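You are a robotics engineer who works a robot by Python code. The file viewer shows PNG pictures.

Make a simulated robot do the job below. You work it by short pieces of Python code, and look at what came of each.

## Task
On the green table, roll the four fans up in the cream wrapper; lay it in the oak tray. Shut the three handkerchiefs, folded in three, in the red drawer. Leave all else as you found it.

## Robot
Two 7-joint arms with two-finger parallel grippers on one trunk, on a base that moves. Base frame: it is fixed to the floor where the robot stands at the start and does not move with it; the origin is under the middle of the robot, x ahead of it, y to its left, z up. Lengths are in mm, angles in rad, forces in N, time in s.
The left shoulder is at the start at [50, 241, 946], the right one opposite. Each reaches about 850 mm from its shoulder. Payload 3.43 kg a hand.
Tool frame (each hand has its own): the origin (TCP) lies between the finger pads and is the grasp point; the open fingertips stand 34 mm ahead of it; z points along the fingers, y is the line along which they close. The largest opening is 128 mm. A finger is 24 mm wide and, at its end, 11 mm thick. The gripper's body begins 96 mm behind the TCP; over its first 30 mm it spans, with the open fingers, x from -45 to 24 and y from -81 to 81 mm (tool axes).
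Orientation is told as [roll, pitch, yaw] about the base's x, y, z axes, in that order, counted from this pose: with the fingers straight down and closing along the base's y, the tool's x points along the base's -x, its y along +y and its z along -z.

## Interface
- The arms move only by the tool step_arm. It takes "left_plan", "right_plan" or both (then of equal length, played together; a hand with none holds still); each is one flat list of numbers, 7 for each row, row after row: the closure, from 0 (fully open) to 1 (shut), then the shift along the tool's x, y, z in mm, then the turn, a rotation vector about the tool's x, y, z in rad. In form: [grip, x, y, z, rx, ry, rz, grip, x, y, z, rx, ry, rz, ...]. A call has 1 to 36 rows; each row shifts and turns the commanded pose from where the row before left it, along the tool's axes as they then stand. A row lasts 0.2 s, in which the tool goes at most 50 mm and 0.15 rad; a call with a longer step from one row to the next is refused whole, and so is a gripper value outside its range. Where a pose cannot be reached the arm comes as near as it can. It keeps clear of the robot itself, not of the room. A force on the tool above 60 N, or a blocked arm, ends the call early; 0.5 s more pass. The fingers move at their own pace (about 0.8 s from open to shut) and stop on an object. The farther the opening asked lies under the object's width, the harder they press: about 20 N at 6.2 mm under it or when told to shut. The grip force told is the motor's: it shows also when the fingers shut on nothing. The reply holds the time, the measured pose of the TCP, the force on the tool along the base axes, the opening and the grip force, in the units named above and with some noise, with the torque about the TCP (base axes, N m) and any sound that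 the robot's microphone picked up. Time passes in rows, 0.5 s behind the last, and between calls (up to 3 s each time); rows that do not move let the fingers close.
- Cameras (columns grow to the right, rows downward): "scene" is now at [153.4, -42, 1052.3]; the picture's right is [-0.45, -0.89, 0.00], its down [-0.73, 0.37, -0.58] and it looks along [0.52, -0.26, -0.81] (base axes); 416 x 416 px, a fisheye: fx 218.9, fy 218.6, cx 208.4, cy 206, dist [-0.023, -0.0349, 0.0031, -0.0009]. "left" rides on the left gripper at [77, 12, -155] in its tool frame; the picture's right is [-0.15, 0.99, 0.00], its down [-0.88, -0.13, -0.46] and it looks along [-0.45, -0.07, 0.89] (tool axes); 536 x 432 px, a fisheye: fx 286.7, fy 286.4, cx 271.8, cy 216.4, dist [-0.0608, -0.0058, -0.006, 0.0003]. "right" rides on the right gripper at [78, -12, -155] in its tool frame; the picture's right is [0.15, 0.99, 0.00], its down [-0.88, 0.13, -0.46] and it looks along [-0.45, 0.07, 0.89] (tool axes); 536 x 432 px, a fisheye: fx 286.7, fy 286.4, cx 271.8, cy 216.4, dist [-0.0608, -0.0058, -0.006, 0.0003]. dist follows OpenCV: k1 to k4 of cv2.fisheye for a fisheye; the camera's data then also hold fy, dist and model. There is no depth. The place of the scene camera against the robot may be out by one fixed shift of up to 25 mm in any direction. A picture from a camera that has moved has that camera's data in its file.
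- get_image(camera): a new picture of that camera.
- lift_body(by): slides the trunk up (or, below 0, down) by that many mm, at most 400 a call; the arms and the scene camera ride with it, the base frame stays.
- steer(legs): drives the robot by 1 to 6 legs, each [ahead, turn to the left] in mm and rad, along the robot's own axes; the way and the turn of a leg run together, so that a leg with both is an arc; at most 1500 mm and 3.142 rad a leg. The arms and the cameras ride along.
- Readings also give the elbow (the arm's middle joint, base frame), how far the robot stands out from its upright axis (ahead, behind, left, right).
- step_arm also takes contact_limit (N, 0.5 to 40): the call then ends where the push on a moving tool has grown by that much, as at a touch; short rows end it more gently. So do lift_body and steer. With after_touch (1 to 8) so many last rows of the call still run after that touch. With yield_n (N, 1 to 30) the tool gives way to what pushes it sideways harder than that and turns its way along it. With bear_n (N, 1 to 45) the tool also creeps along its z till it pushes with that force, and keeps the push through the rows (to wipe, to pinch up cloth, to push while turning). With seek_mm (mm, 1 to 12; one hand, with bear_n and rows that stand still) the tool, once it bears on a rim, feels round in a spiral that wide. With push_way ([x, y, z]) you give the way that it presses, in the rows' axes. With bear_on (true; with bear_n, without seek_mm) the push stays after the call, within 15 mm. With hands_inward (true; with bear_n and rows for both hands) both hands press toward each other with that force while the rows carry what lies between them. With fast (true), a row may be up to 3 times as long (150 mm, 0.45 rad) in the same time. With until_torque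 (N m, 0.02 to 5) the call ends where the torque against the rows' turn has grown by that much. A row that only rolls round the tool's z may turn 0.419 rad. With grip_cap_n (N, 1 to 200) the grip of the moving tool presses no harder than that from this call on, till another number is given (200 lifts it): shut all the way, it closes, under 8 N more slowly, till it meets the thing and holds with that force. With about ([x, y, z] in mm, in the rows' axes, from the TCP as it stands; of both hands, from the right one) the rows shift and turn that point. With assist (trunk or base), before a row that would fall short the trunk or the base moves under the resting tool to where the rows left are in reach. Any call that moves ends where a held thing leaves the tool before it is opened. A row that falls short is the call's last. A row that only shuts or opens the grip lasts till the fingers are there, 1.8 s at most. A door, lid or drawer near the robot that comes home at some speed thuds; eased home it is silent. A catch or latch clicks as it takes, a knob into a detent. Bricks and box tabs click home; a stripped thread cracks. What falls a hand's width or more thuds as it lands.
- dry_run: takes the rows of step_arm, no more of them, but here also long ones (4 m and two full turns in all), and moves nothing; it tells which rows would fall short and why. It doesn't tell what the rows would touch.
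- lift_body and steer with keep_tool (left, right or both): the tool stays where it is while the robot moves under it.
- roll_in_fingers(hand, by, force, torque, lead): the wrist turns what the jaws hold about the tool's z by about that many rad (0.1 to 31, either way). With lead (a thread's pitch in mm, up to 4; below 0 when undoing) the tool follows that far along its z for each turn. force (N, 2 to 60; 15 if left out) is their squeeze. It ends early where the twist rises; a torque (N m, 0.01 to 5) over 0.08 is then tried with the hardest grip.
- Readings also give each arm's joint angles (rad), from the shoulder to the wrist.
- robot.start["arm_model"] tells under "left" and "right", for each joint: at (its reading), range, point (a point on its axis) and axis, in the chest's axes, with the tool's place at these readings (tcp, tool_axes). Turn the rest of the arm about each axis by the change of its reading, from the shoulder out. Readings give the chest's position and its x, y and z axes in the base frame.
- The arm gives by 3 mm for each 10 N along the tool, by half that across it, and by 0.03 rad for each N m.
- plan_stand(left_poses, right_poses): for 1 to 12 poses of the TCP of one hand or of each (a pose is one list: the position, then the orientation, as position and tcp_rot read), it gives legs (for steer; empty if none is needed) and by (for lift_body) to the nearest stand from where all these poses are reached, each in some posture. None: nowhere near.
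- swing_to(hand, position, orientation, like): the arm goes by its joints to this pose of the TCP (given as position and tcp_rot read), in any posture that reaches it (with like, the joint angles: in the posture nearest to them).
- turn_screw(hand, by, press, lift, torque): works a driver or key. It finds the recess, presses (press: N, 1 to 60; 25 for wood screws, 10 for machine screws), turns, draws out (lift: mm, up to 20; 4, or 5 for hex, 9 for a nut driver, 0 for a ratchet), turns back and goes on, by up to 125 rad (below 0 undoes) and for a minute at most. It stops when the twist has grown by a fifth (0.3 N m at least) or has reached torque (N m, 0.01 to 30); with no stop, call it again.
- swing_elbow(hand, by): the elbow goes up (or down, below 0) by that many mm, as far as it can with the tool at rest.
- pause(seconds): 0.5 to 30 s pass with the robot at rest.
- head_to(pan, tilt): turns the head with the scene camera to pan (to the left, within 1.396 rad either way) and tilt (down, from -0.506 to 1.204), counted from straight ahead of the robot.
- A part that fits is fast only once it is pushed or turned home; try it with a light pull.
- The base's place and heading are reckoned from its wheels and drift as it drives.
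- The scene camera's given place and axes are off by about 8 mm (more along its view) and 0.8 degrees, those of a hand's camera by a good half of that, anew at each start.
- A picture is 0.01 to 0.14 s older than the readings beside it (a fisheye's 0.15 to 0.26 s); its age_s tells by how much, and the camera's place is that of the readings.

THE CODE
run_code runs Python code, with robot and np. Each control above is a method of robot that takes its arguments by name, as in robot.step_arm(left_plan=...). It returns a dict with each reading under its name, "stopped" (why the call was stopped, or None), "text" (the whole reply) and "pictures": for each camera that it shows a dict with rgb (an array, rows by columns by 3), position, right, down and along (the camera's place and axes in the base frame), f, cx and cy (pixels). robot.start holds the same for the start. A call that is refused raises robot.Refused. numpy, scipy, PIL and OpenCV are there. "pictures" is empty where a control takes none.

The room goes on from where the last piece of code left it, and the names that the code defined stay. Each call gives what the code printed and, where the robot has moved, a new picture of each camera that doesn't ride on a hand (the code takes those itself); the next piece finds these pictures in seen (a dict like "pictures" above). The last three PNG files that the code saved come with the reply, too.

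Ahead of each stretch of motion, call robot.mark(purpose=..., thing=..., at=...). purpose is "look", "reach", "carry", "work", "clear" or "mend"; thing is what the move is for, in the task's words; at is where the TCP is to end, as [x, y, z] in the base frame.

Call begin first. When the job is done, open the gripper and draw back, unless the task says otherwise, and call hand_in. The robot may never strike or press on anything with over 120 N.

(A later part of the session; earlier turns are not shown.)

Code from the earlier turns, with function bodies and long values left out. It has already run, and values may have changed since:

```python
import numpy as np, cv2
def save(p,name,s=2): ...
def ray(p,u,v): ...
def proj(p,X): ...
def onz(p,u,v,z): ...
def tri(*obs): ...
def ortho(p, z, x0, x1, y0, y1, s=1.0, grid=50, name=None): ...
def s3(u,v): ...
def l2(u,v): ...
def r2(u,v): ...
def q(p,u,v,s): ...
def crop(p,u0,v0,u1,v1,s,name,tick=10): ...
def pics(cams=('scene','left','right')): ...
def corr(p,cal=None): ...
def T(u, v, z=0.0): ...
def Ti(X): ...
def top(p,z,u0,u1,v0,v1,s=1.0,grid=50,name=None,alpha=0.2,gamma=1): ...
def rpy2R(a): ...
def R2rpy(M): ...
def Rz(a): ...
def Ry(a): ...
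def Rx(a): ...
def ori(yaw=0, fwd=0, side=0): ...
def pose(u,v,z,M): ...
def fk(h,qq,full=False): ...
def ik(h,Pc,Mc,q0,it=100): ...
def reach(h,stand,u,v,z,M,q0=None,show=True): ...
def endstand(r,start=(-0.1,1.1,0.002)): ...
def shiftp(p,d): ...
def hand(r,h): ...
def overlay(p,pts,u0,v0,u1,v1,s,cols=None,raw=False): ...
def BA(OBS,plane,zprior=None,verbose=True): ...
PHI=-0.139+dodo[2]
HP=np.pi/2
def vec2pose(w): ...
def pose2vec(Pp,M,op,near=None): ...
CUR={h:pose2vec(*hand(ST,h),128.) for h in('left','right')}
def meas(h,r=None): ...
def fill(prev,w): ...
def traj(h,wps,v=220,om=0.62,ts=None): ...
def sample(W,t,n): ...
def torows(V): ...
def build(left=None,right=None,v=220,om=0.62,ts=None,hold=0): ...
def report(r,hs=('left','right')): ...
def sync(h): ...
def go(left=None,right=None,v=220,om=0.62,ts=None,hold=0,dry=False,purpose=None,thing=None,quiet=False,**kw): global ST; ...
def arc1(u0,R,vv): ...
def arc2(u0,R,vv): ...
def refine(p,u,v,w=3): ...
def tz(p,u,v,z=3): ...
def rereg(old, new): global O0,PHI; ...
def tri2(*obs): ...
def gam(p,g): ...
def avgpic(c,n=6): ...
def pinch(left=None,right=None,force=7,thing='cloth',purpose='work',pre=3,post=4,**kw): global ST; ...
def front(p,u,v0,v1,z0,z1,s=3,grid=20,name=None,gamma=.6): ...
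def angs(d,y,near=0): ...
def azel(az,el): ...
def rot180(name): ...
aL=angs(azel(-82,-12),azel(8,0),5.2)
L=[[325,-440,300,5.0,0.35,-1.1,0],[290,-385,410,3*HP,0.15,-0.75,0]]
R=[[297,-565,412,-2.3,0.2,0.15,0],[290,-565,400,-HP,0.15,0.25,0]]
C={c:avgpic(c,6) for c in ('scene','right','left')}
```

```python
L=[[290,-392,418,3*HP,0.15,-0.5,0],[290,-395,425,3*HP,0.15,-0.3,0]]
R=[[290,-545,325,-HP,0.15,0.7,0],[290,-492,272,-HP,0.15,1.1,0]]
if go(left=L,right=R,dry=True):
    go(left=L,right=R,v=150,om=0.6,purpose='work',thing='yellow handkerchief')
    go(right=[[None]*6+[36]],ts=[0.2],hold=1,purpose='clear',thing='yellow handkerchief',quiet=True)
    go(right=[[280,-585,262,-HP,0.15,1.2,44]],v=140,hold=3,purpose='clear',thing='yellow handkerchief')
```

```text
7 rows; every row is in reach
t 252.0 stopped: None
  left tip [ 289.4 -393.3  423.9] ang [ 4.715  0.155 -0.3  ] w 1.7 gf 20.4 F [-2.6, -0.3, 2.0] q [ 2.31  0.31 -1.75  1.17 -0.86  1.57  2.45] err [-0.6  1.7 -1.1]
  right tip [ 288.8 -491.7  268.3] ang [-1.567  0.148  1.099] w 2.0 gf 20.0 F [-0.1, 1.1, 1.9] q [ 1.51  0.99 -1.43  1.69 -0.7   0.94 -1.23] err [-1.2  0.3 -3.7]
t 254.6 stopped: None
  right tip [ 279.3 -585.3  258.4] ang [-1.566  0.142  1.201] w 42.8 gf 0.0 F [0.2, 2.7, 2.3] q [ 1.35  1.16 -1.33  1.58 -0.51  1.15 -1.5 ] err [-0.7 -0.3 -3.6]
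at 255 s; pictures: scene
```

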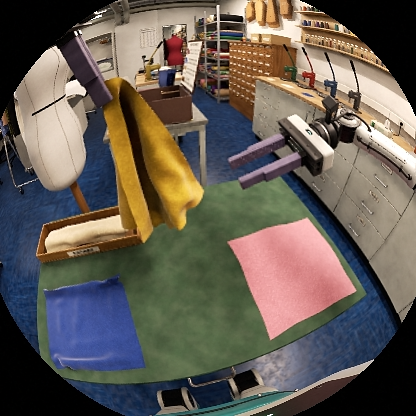

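```python
C={c:avgpic(c,6) for c in ('scene','right','left')}
save(gam(C['left'],0.8),'l.png',2)
save(gam(C['right'],1.0),'r.png',2)
crop(gam(C['scene'],0.8),70,60,290,290,4,'s.png')
```

```text
at 259 s; pictures: l.png, r.png, s.png
```

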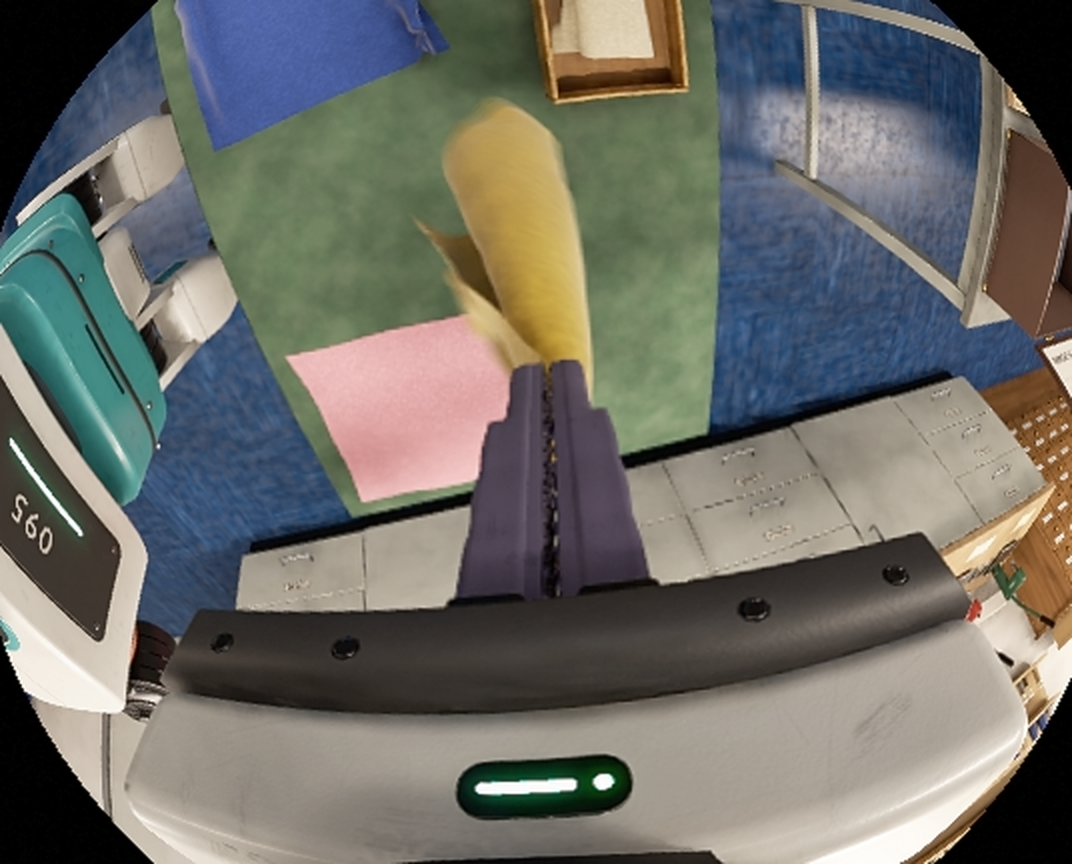

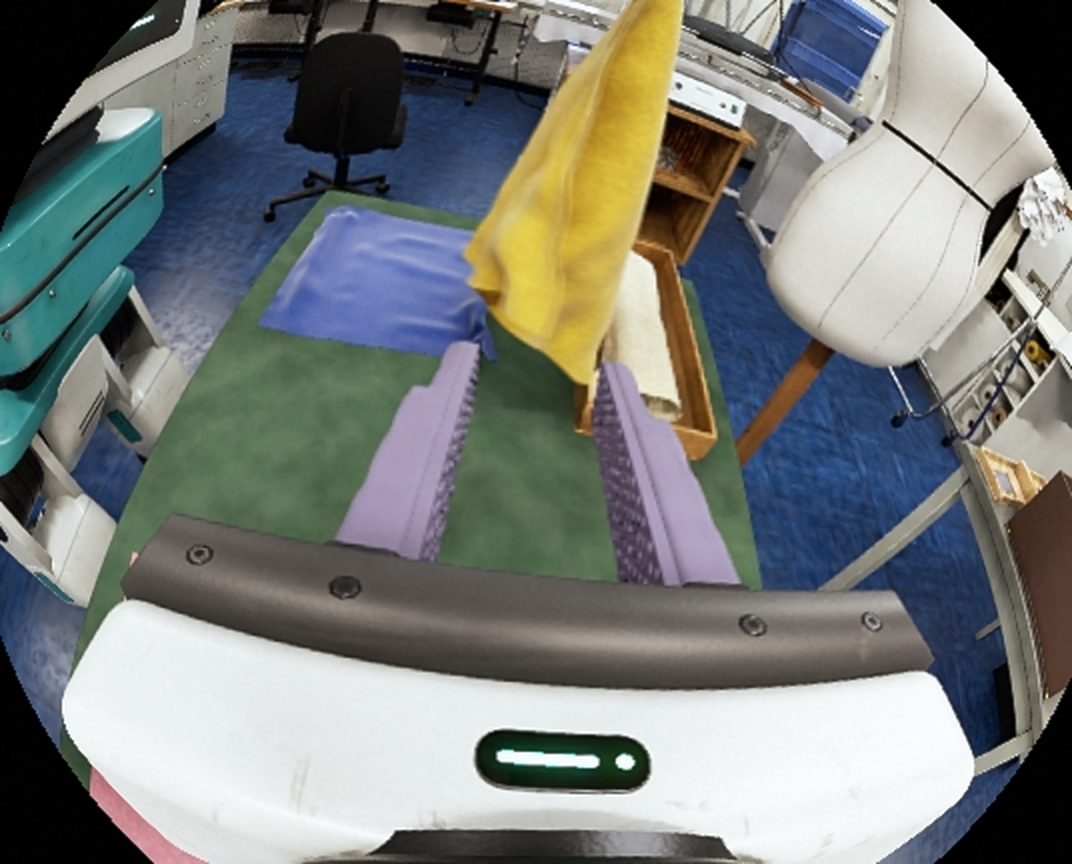

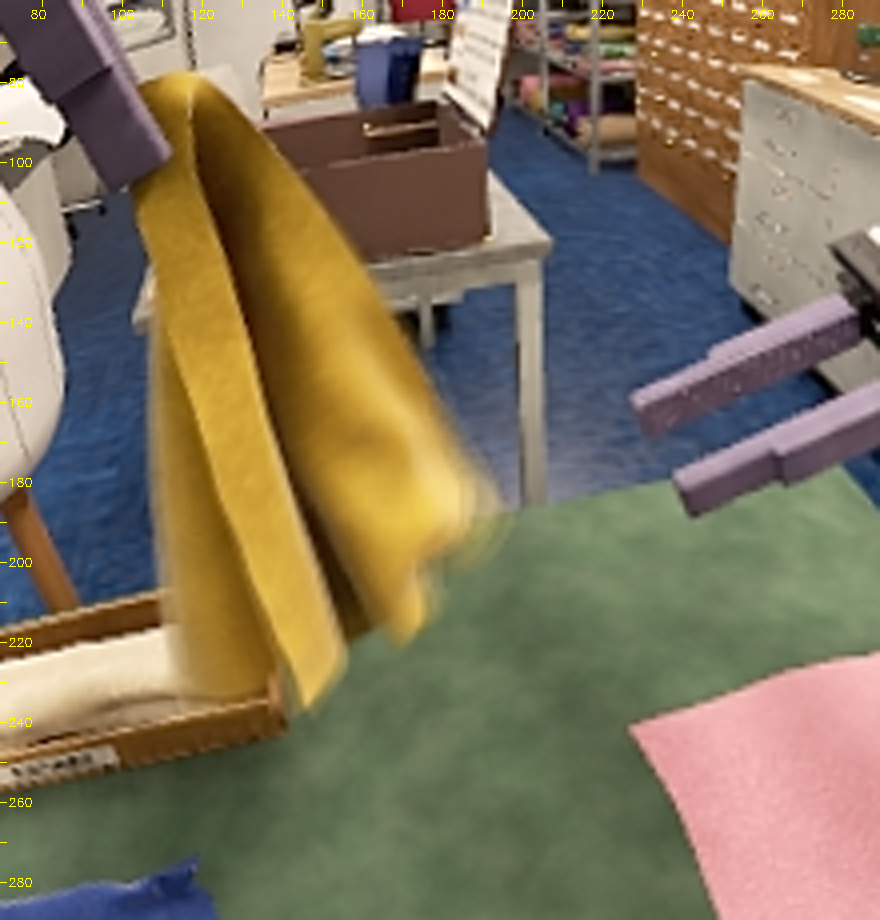

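```python
ST=robot.pause(seconds=5)
C={c:avgpic(c,5) for c in ('scene','right','left')}
crop(gam(C['left'],0.9),190,30,320,200,6,'l.png')
crop(gam(C['right'],1.2),200,50,350,220,6,'r.png')
crop(gam(C['scene'],0.9),100,140,220,260,8,'s.png')
```

```text
at 266 s; pictures: scene, l.png, r.png, s.png
```

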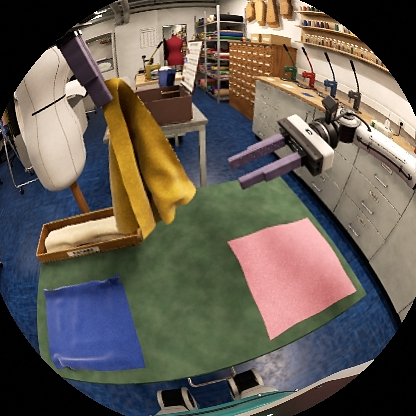

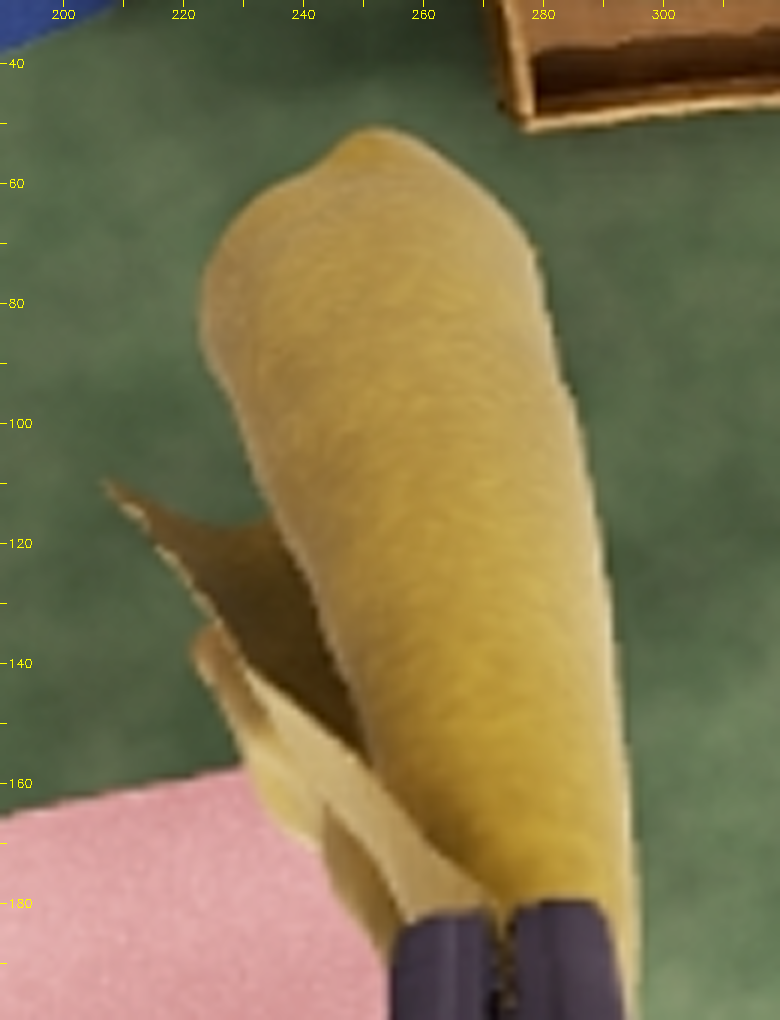

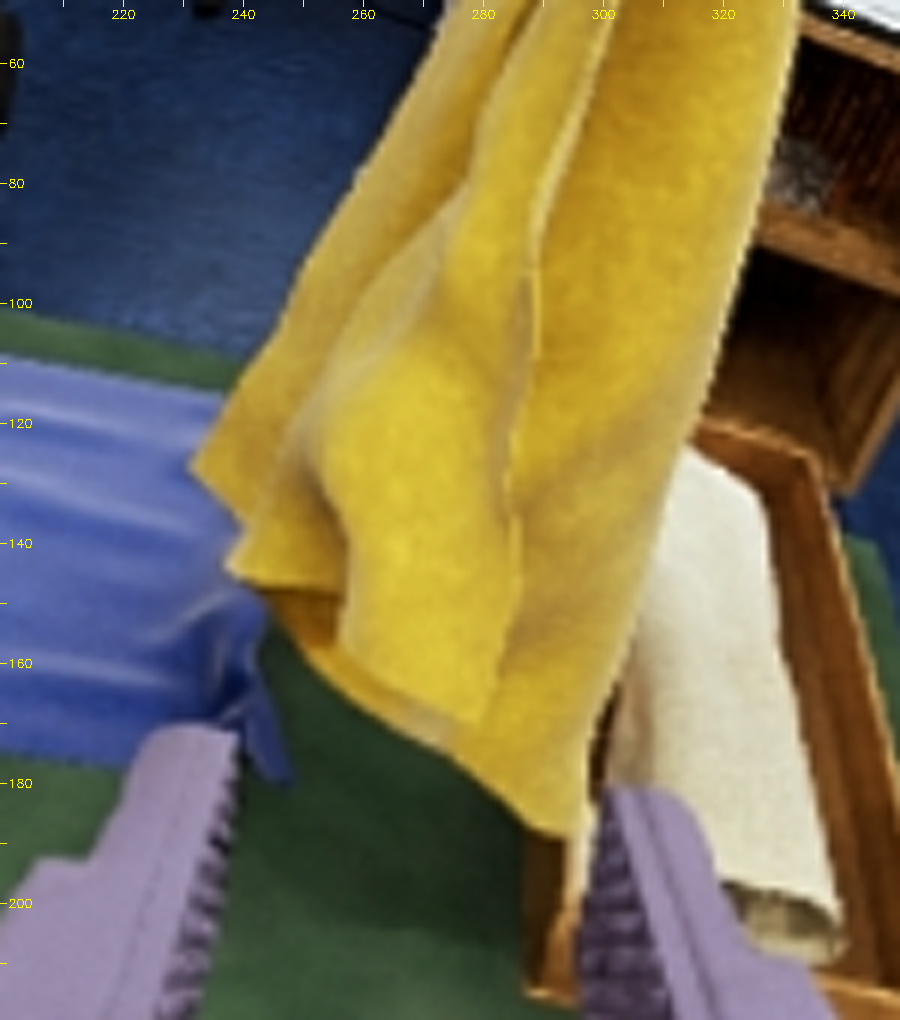

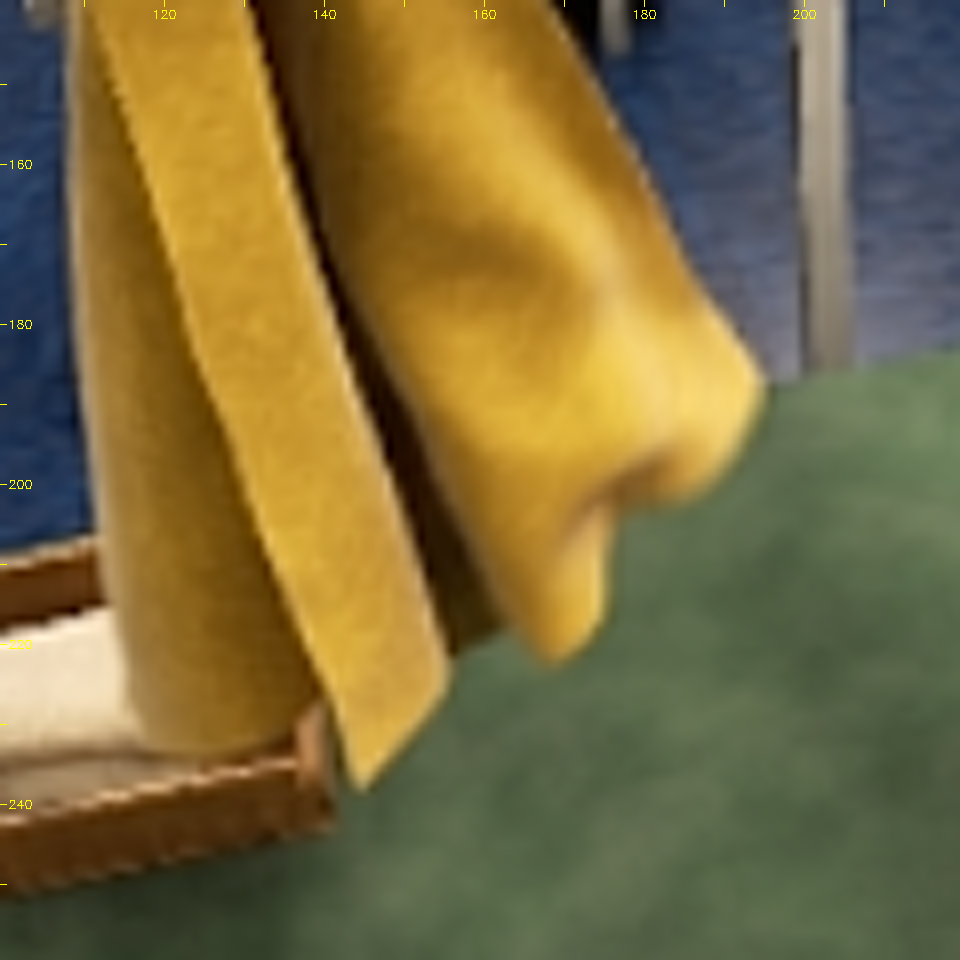

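```python
S,Lp,Rp=C['scene'],C['left'],C['right']
print('D',tri2((S,144.5,238),(Lp,206.5,109),(Rp,231.5,127)))
print('C3',tri2((S,195,187),(Rp,279,170)))
print('C3 hem',tri2((S,184,202),(Rp,256,158)))
print('loop',tri2((S,169,222),(Rp,237,144)))
print('loop',tri2((S,169,222),(Rp,237,144),(Lp,223,136)))
print('Cb',tri2((S,124,233),(Rp,294,189),(Lp,251,51)))
def epi(pa,a,pb,curve):
    """best match for point a in picture pa along polyline in pb"""
    best=None; c=np.array(curve,float)
    for i in range(len(c)-1):
        for t in np.linspace(0,1,15):
            b=c[i]*(1-t)+c[i+1]*t; X,e=tri2((pa,*a),(pb,*b))
            if best is None or e[0]<best[1]: best=(X,e[0],b.round(1))
    return best
top_hem=[(279,170),(283,160),(286,140),(286,120),(289,90),(301,50)]
for a in [(190,180),(185,172),(178,157),(168,140)]: print('top hem',epi(S,a,Rp,top_hem))
print('D bottom hem',epi(S,(155.5,223),Rp,[(231.5,127),(240,136),(252,160)]),epi(S,(155.5,223),Lp,[(206.5,109),(222,117),(236,117)]))
print('D side hem',epi(S,(133,205),Rp,[(231.5,127),(246,104),(258,80),(274,50)]))
```

```text
D (array([ 236.3, -404.3,  190.1]), [1.5, 1.5, 1.4])
C3 (array([ 295.6, -516.4,  228.8]), [1.9, 1.9])
C3 hem (array([ 273.5, -490. ,  216.7]), [2.5, 2.5])
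loop (array([ 249., -455.,  202.]), [0.5, 0.5])
loop (array([ 250.7, -452.1,  199. ]), [3.0, 2.0, 2.9])
Cb (array([ 348. , -350.4,   78.3]), [15.4, 21.5, 22.9])
top hem (array([ 292.9, -506.5,  251.5]), 0.1, array([285.4, 144.3]))
top hem (array([ 286. , -497.8,  275.2]), 0.1, array([286.2, 117.9]))
top hem (array([ 280.5, -488. ,  309.6]), 0.6, array([291.6,  81.4]))
top hem (array([ 280.4, -475.8,  340.7]), 1.9, array([301.,  50.]))
D bottom hem (array([ 251.5, -431.8,  201. ]), 2.8, array([240., 136.])) (array([ 272. , -429.2,  183.2]), 0.1, array([233., 117.]))
D side hem (array([ 250.4, -402.9,  257.3]), 0.1, array([254.6,  86.9]))
at 266 s; pictures: none, as the robot has not moved
```

```python
d=azel(110,-5); aR=angs(d,azel(20,0),-0.3); print(aR, Rz(-PHI)@ori(*aR))
aR2=angs(d,azel(20,0),-1.57); print(aR2, Rz(-PHI)@ori(*aR2)); print(CUR['right'],Rz(-PHI)@ori(*CUR['right'][3:6]))
G=np.array([283,-493,236.]); P1=G-d*58
for a in (aR,aR2):
    go(right=[[*P1,*a,46],[*G,*a,46]],dry=True)
```

```text
[-0.23503284821105347, -1.3203665782867577, 1.2114213108598169] [[-0.02980902  0.93969262 -0.34071865]
 [ 0.08189961  0.34202014  0.93611681]
 [ 0.9961947   0.         -0.08715574]]
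[-0.23503284821105347, -1.3203665782867577, 1.2114213108598169] [[-0.02980902  0.93969262 -0.34071865]
 [ 0.08189961  0.34202014  0.93611681]
 [ 0.9961947   0.         -0.08715574]]
[ 280.         -585.          262.           -1.57079633    0.15          1.2          44.        ] [[-0.13928218  0.98877108  0.05415007]
 [ 0.36235775  0.          0.93203909]
 [ 0.92157329  0.14943813 -0.35828887]]
18 rows; every row is in reach
18 rows; every row is in reach
at 266 s; pictures: scene
```

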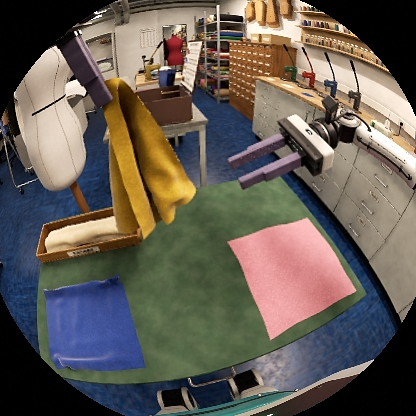

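```python
go(right=[[*P1,*aR,46]],ts=[1.2],purpose='reach',thing='yellow handkerchief')
C={c:avgpic(c,4) for c in ('scene','right')}
crop(gam(C['right'],1.2),190,60,350,240,5,'r.png')
crop(gam(C['scene'],0.9),130,140,260,240,8,'s.png')
print(proj(C['right'],T(295.6,-516.4,228.8)),proj(C['right'],T(273.5,-490,216.7)))
```

```text
t 267.2 stopped: None
  right tip [ 301.7 -547.6  237.9] ang [-0.227 -1.326  1.21 ] w 45.9 gf 0.0 F [0.4, 1.1, 2.5] q [ 1.27  0.62 -1.31  0.78 -0.34  1.75 -1.7 ] err [-1.  -0.3 -3.2]
[277.05455506 187.63983146] [262.67740087 182.13579213]
at 267 s; pictures: scene, r.png, s.png
```

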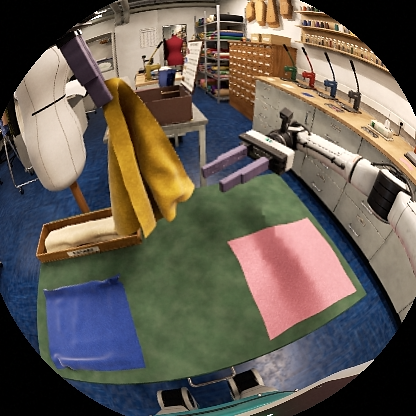

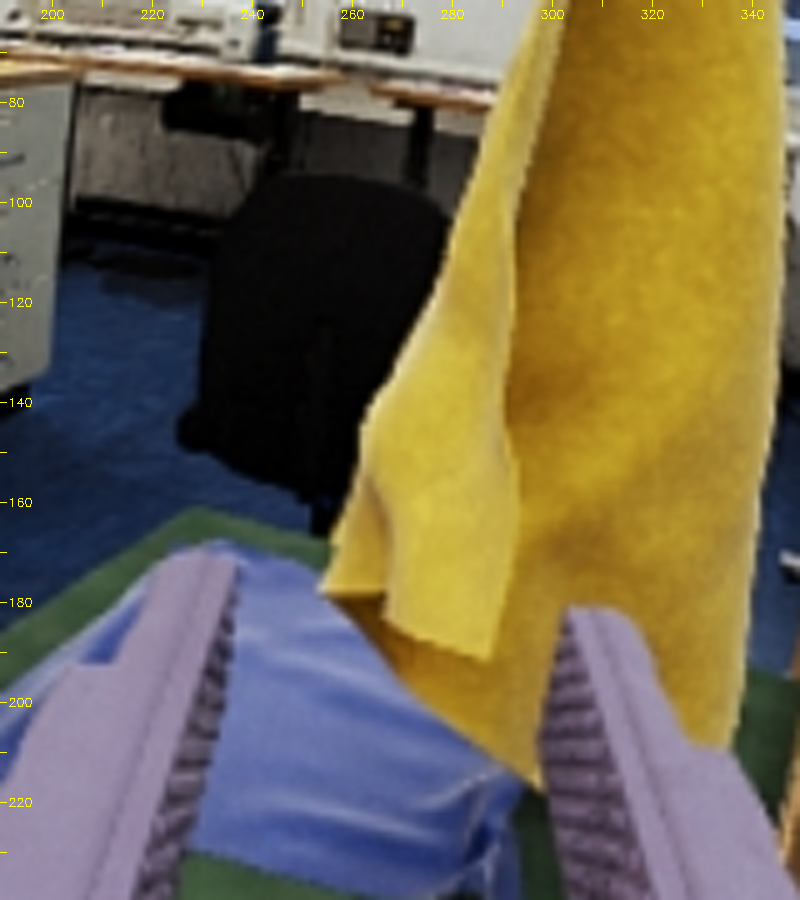

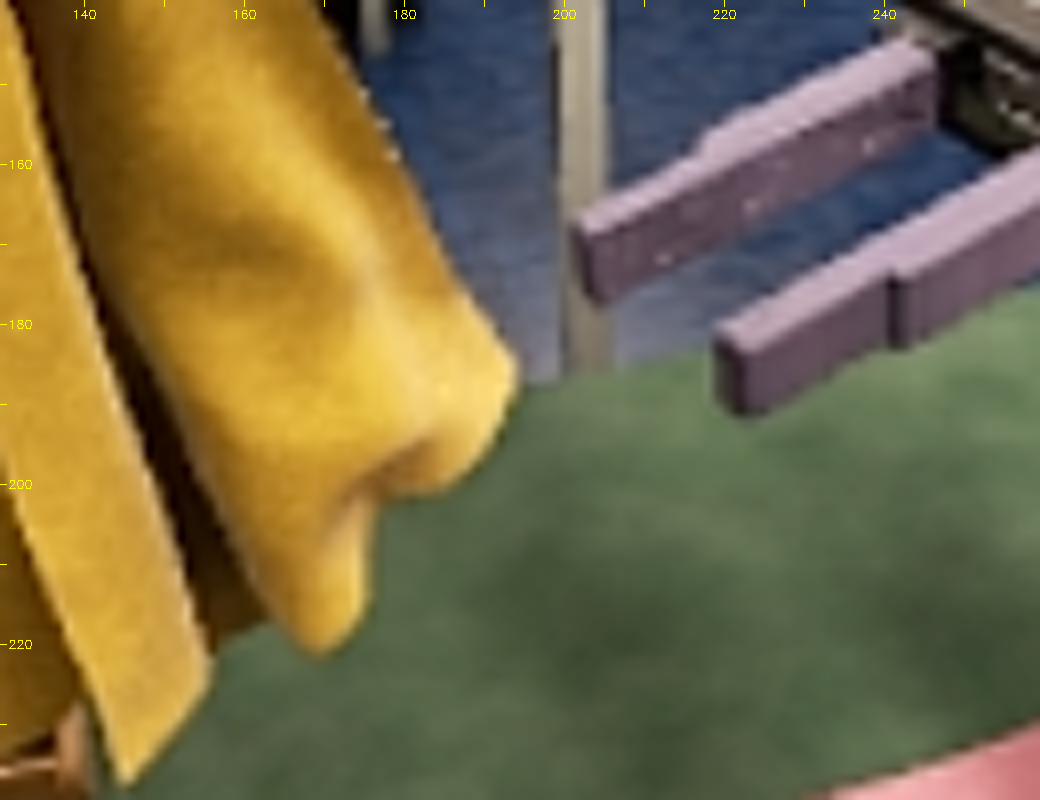

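```python
S=C['scene'];R2=C['right']
print('C3',tri2((S,194.3,186),(R2,287,191.5)),tri2((Rp,279,170),(R2,287,191.5)))
print('hem',tri2((S,184,201),(R2,267,183)))
for a in [(190,180),(185,172)]: print('top hem',epi(S,a,R2,[(287,191.5),(291,175),(293,158),(290,145),(292,110)]))
print('finger far',tri2((S,202.5,168.5),(R2,303,181)),'near',tri2((S,219,182),(R2,237,171)))
print(meas('right'))
```

```text
C3 (array([ 306.7, -515.8,  226. ]), [1.0, 1.0]) (array([ 300.5, -493.4,  212.3]), [3.1, 3.1])
hem (array([ 280.8, -489.8,  215.8]), [0.2, 0.2])
top hem (array([ 306.2, -508.9,  241.3]), 0.0, array([291.3, 172.6]))
top hem (array([ 297.6, -499.4,  267.6]), 0.3, array([290.4, 137.5]))
finger far (array([ 322.6, -538. ,  250.4]), [0.3, 0.3]) near (array([ 276.5, -554.3,  249.4]), [1.8, 1.8])
[ 301.72761429 -547.62471357  237.86392927   -0.2269583    -1.32594662    1.20967229   45.9       ]
at 267 s; pictures: none, as the robot has not moved
```

```python
go(right=[[292.5,-489,233.5,*aR,46]],v=110,purpose='reach',thing='yellow handkerchief',quiet=True)
go(right=[[None]*6+[0]],ts=[0.2],hold=3,purpose='work',thing='yellow handkerchief')
C={c:avgpic(c,4) for c in ('scene','right')}
crop(gam(C['right'],1.2),190,60,350,240,5,'r.png')
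crop(gam(C['scene'],0.9),130,140,260,240,8,'s.png')
```

```text
t 269.9 stopped: None
  right tip [ 291.1 -489.1  230. ] ang [-0.232 -1.321  1.212] w 1.7 gf 20.2 F [0.1, 1.6, 2.4] q [ 1.25  0.61 -1.34  0.96 -0.33  1.56 -1.68] err [-1.4 -0.1 -3.5]
at 271 s; pictures: scene, r.png, s.png
```

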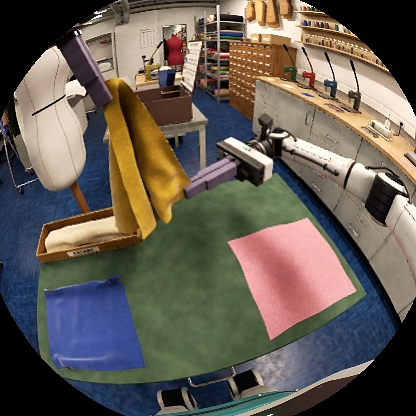

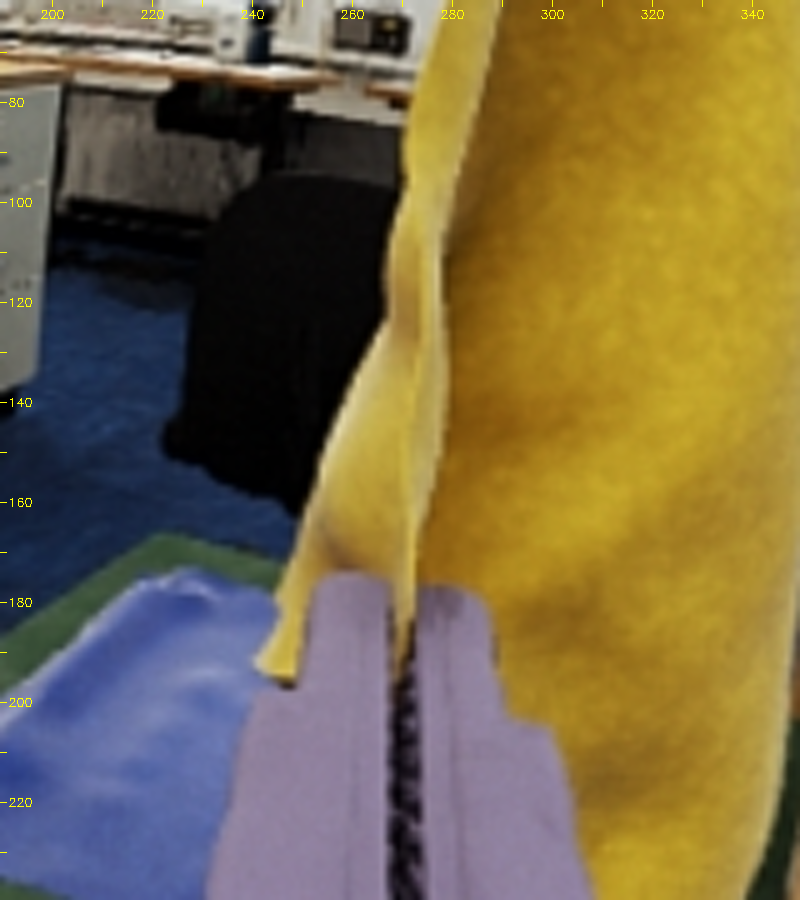

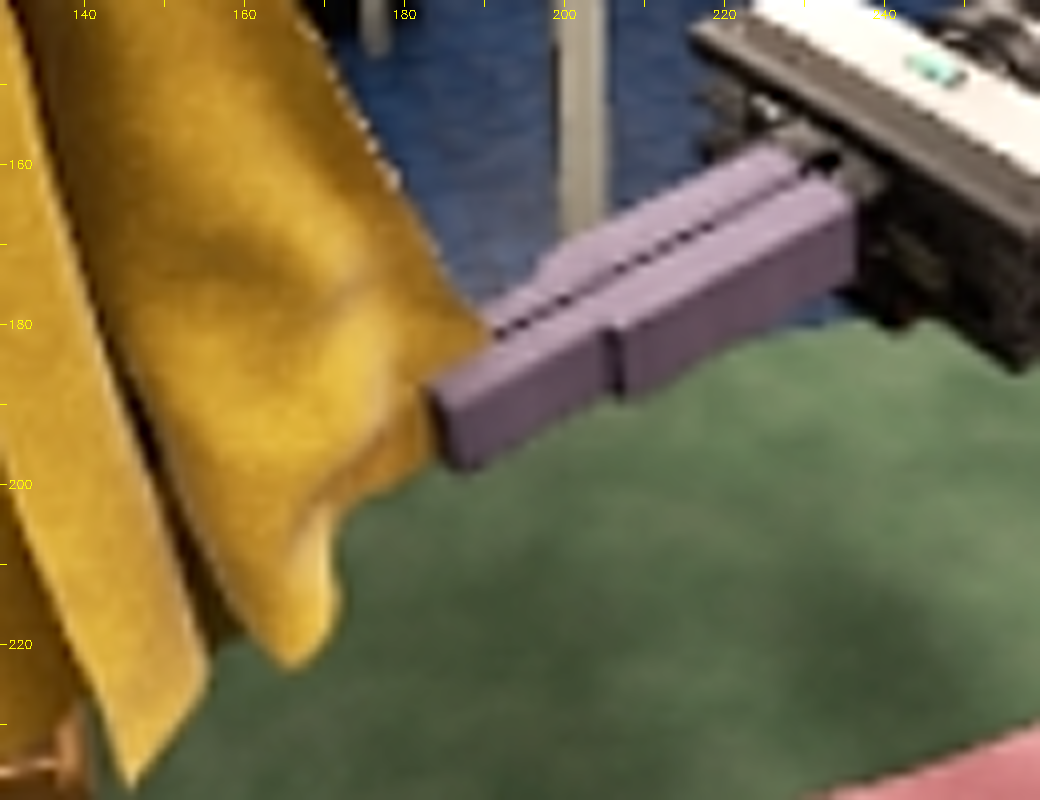

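```python
L=[[255,-370,385,3*HP,0.08,-0.3,0],[170,-341,330,3*HP,0,-0.33,0]]
R=[[265,-548,280,-1.25,-0.3,0.85,0],[170,-579,333,-HP,0,0.33,0]]
ok=go(left=L,right=R,dry=True)
lay=[(15,264),(60,225),(140,145),(210,72),(258,28),(288,15)]
for fw in (0,-0.2,-0.35):
    go(left=L[1:]+[[u,-341,z,3*HP,fw,-0.33,0] for u,z in lay],right=R[1:]+[[u,-579,z,-HP,fw,0.33,0] for u,z in lay],dry=True,v=400,om=2)
```

```text
18 rows; every row is in reach
34 rows; every row is in reach
33 rows; every row is in reach
33 rows; every row is in reach
at 271 s; pictures: scene
```

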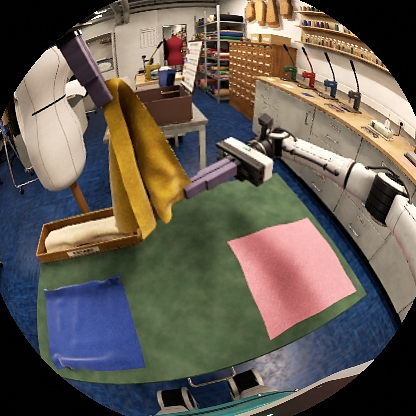

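```python
go(left=L,right=R,ts=[1.3,1.3],hold=2,purpose='work',thing='yellow handkerchief')
C={c:avgpic(c,3) for c in ('scene','right','left')}
save(C['scene'],'s.png',2); save(C['right'],'r.png',2)
```

```text
t 274.2 stopped: None
  left tip [ 169.2 -340.3  329.5] ang [ 4.709 -0.006 -0.33 ] w 1.7 gf 20.1 F [-2.1, -2.0, 3.1] q [ 2.3   0.71 -1.76  1.84 -0.82  1.42  2.68] err [-0.8  0.7 -0.5]
  right tip [ 169.5 -580.   329. ] ang [-1.564 -0.004  0.328] w 1.7 gf 20.1 F [0.6, 0.1, 0.9] q [ 2.13  0.93 -1.55  1.88 -0.92  1.62 -0.5 ] err [-0.5 -1.  -4. ]
at 276 s; pictures: scene, s.png, r.png
```

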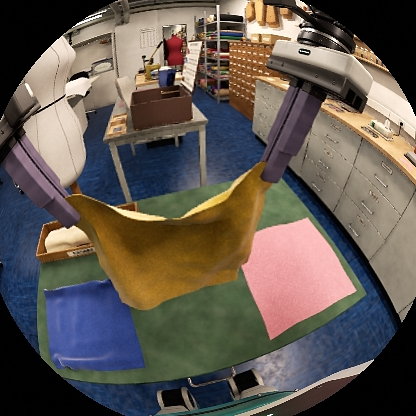

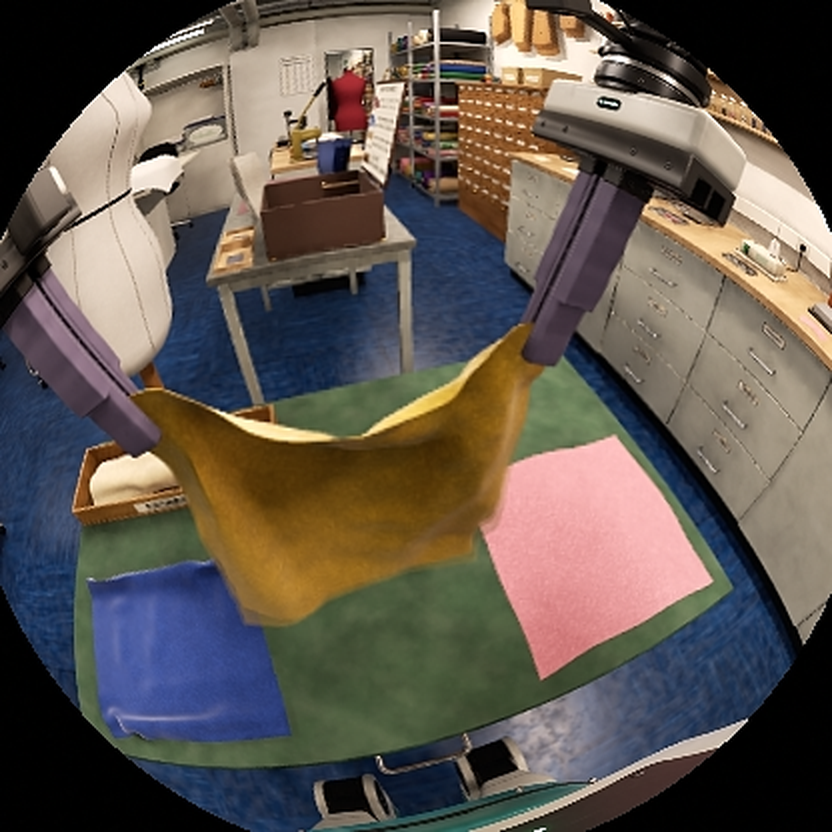

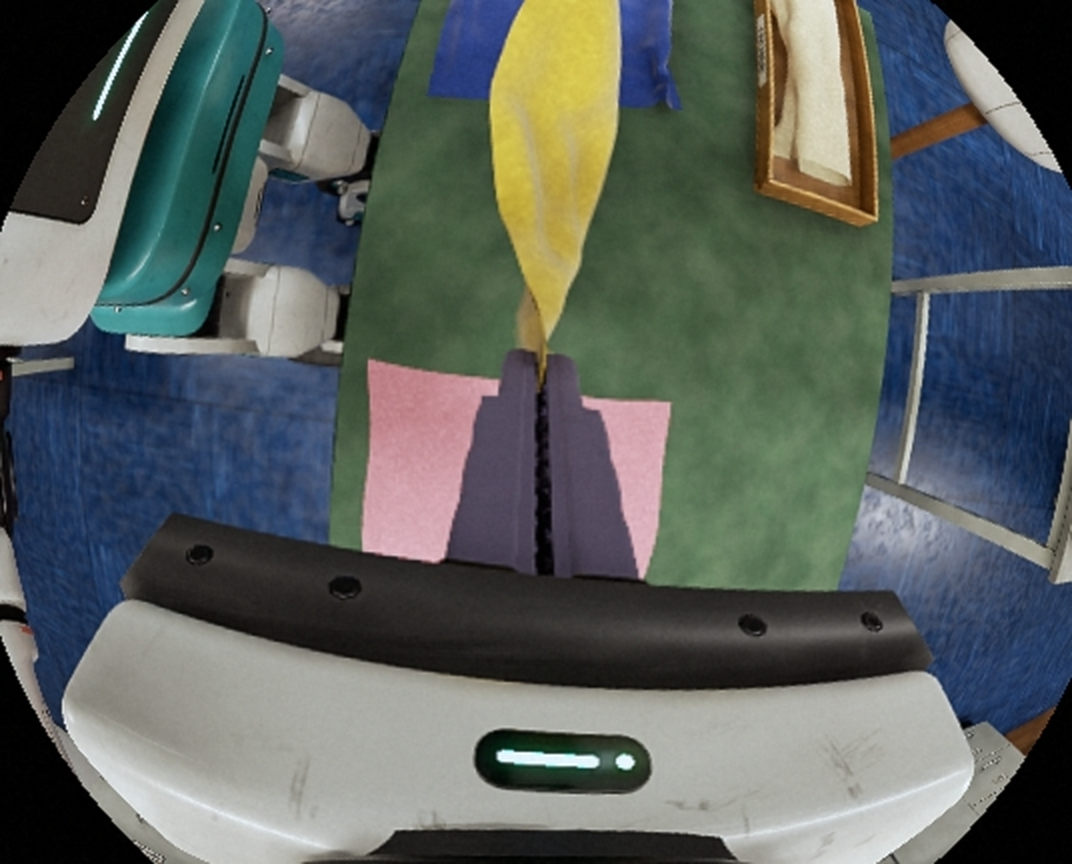

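```python
C={c:avgpic(c,3) for c in ('scene','right','left')}
front(C['scene'],170,-640,-280,0,380,2.5,20,'f.png',0.8)
save(C['left'],'l.png',2)
```

```text
at 276 s; pictures: f.png, l.png
```

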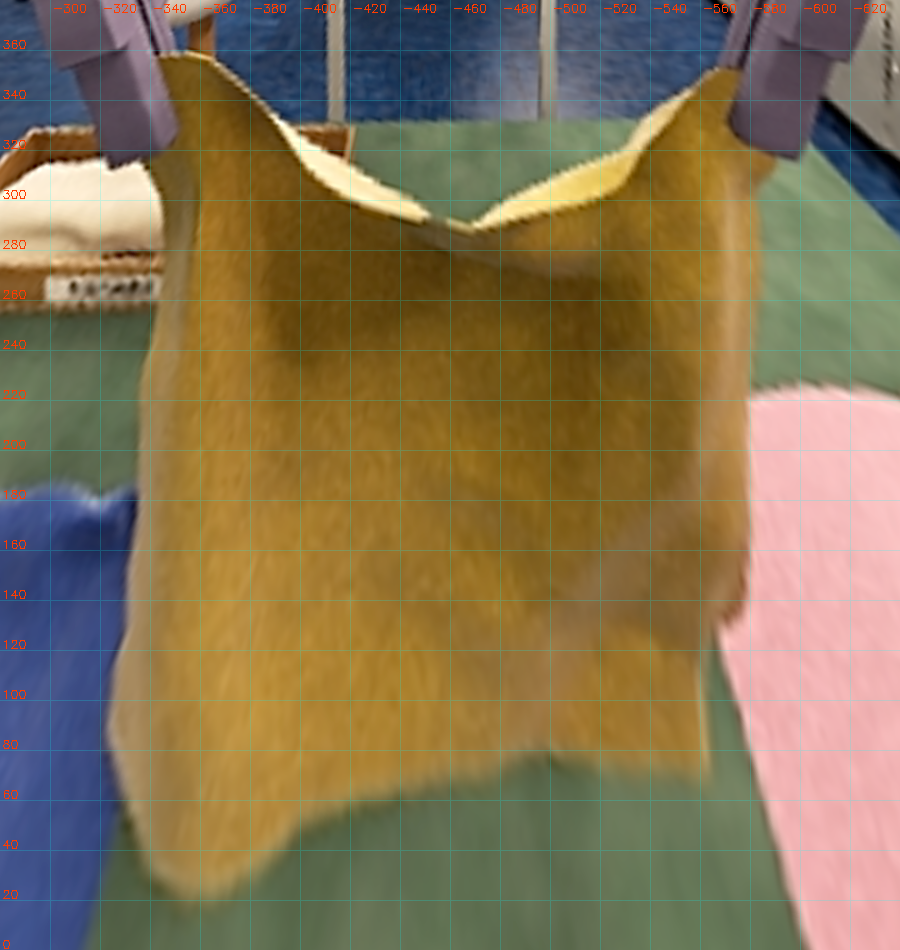

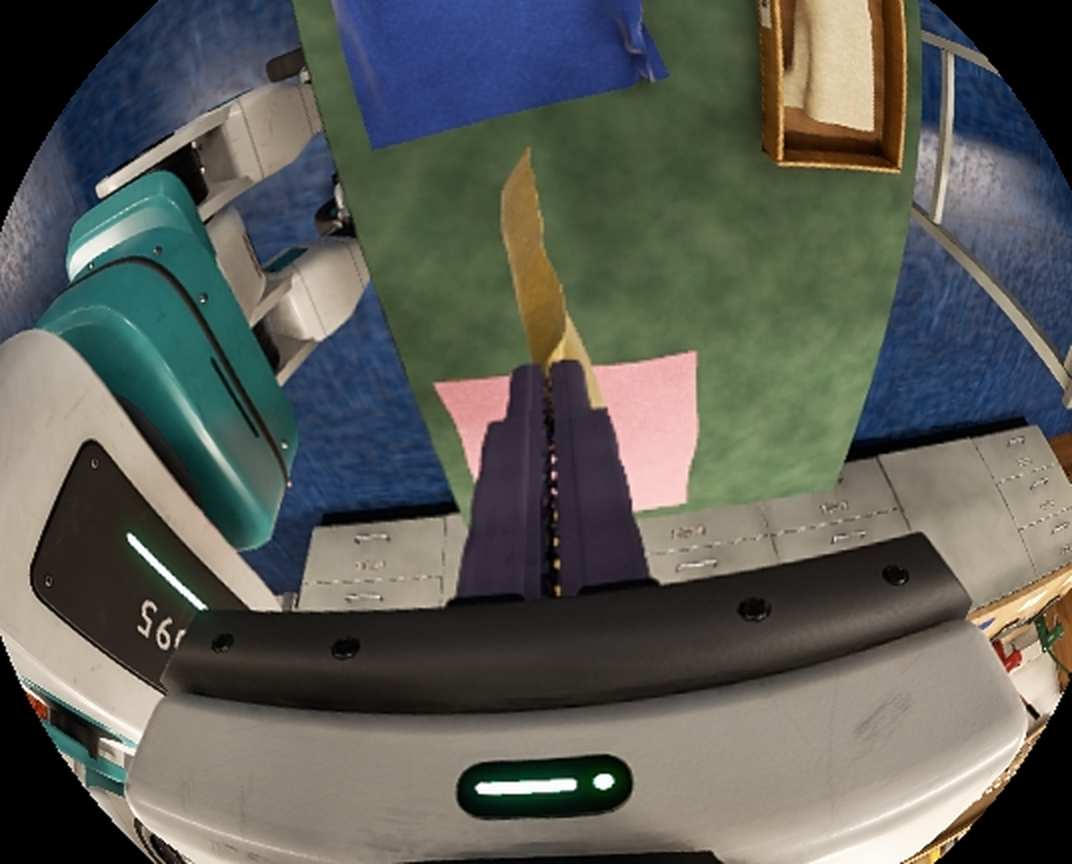

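```python
lay=[(280,312),(332,288),(318,260),(285,228),(205,148),(133,75),(86,31),(52,16)]
L=[[u,-330,z,3*HP,0,-0.33,0] for u,z in lay]
R=[[u,-589,z+3,-HP,0,0.33,0] for u,z in lay]
ts=[1.0,0.7,0.5,0.4,0.8,0.75,0.55,0.5]
if go(left=L,right=R,ts=ts,dry=True):
    go(left=L,right=R,ts=ts,purpose='work',thing='yellow handkerchief')
    C={c:avgpic(c,3) for c in ('scene','right','left')}
    save(C['scene'],'s.png',2); save(C['right'],'r.png',2);top(C['scene'],4,-40,380,-680,-240,2,50,'t.png')
```

```text
26 rows; every row is in reach
t 282.2 stopped: None
  left tip [  50.1 -329.    15.6] ang [ 4.713  0.    -0.328] w 1.7 gf 20.2 F [-1.9, 0.0, 1.6] q [ 0.86  0.92 -1.28  2.46 -2.02  1.38  3.01] err [-1.9  1.  -0.4]
  right tip [  51.3 -590.6   15.4] ang [-1.565 -0.002  0.33 ] w 1.7 gf 19.9 F [1.4, 1.0, 1.3] q [ 1.53  1.24 -2.    2.49 -1.86  0.99 -0.3 ] err [-0.7 -1.6 -3.6]
at 282 s; pictures: scene, s.png, r.png, t.png
```

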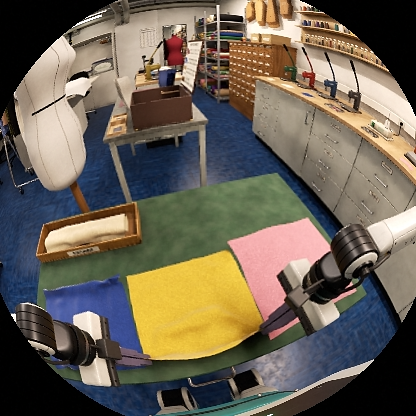

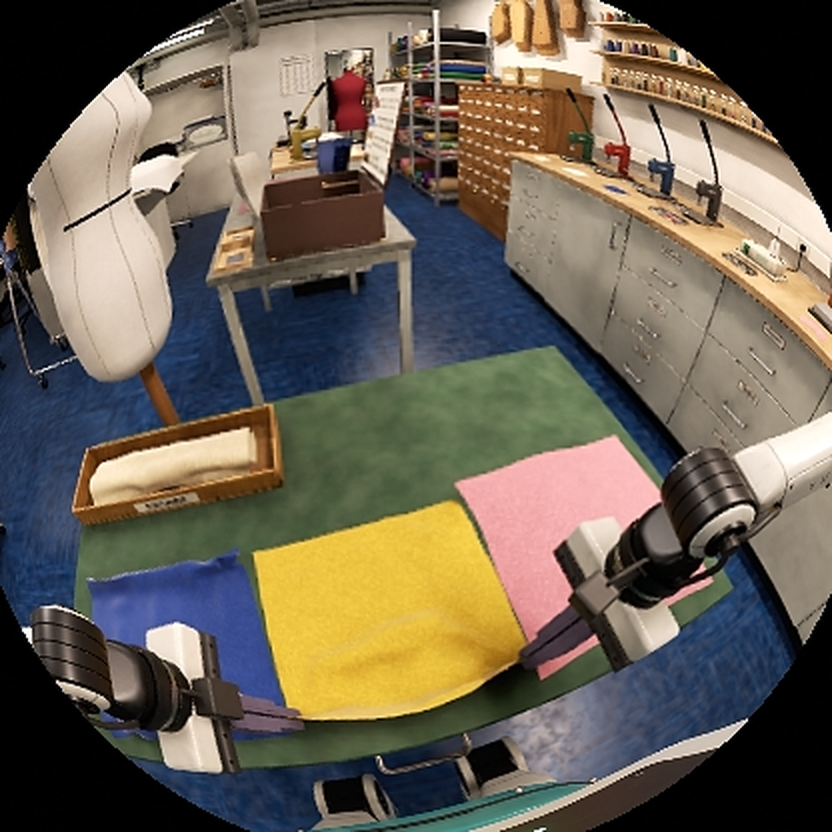

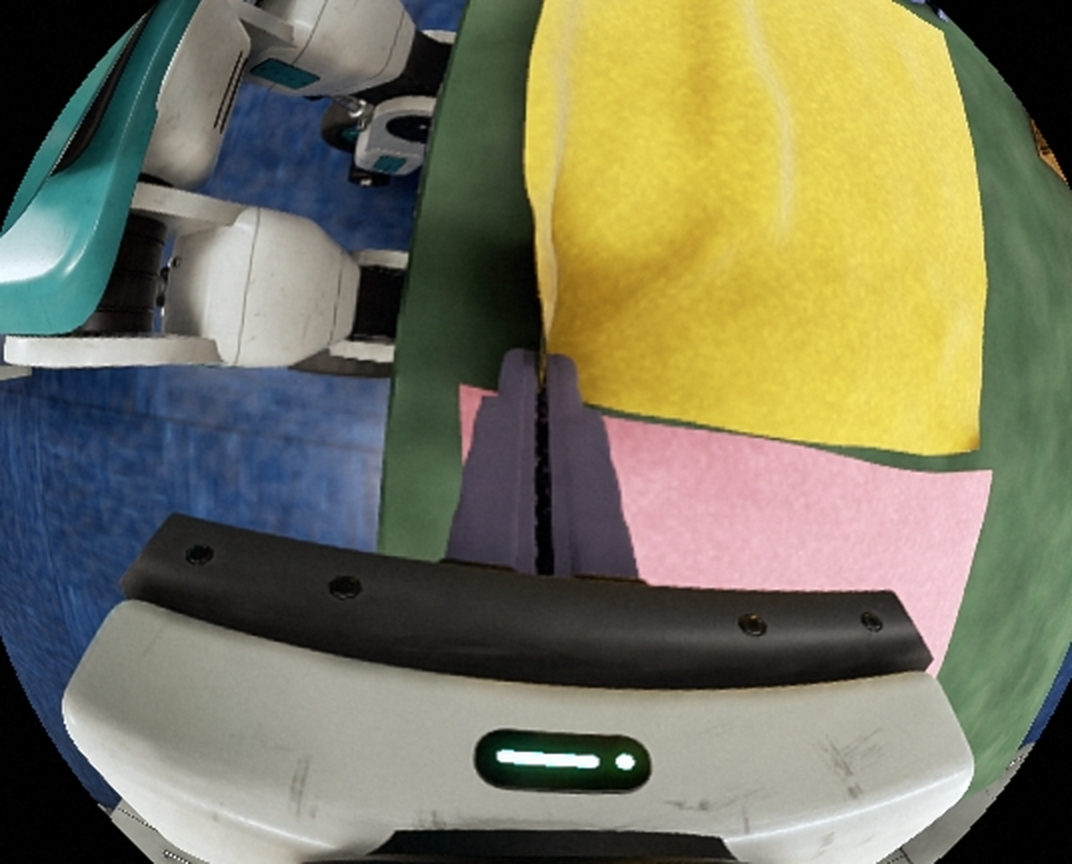

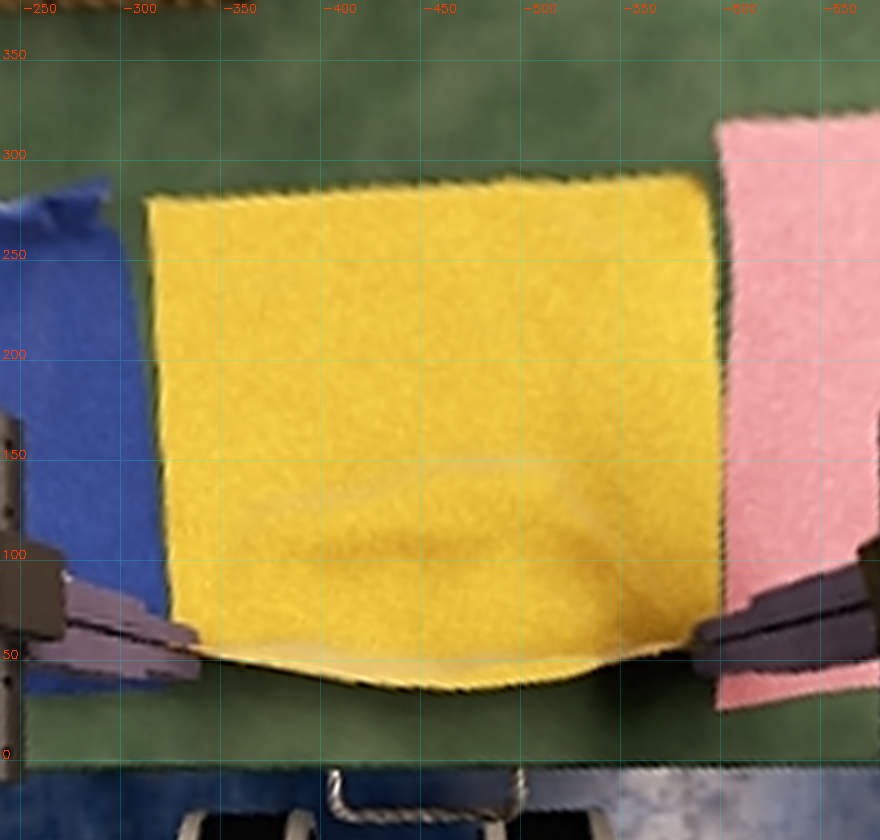

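```python
L=[[42,-329,18,3*HP-0.05,-0.03,-0.33,26],[36,-318,34,3*HP-0.12,-0.08,-0.33,40],[50,-285,110,3*HP-0.2,-0.1,-0.25,48]]
R=[[42,-590,21,-HP,-0.03,0.33,26],[36,-601,37,-HP,-0.08,0.33,40],[50,-630,112,-HP,-0.1,0.25,48]]
ts=[0.6,0.4,0.6]
if go(left=L,right=R,ts=ts,dry=True):
    go(left=L,right=R,ts=ts,purpose='clear',thing='yellow handkerchief')
    C={c:avgpic(c,4) for c in ('scene','right','left')}
    save(C['left'],'l.png',2); save(C['right'],'r.png',2);top(C['scene'],4,-40,380,-680,-240,2,50,'t.png')
```

```text
8 rows; every row is in reach
t 284.2 stopped: None
  left tip [  47.4 -283.7  110.2] ang [ 4.51  -0.102 -0.25 ] w 46.2 gf 0.0 F [-1.7, -0.9, 1.8] q [ 1.12  0.99 -1.08  2.47 -1.51  1.59  2.81] err [-2.6  1.3  0.2]
  right tip [  49.  -631.3  108.8] ang [-1.565 -0.104  0.249] w 46.9 gf 0.1 F [1.6, 0.7, 1.3] q [ 1.77  1.34 -1.78  2.48 -1.36  1.34 -0.45] err [-1.  -1.3 -3.2]
at 284 s; pictures: scene, l.png, r.png, t.png
```

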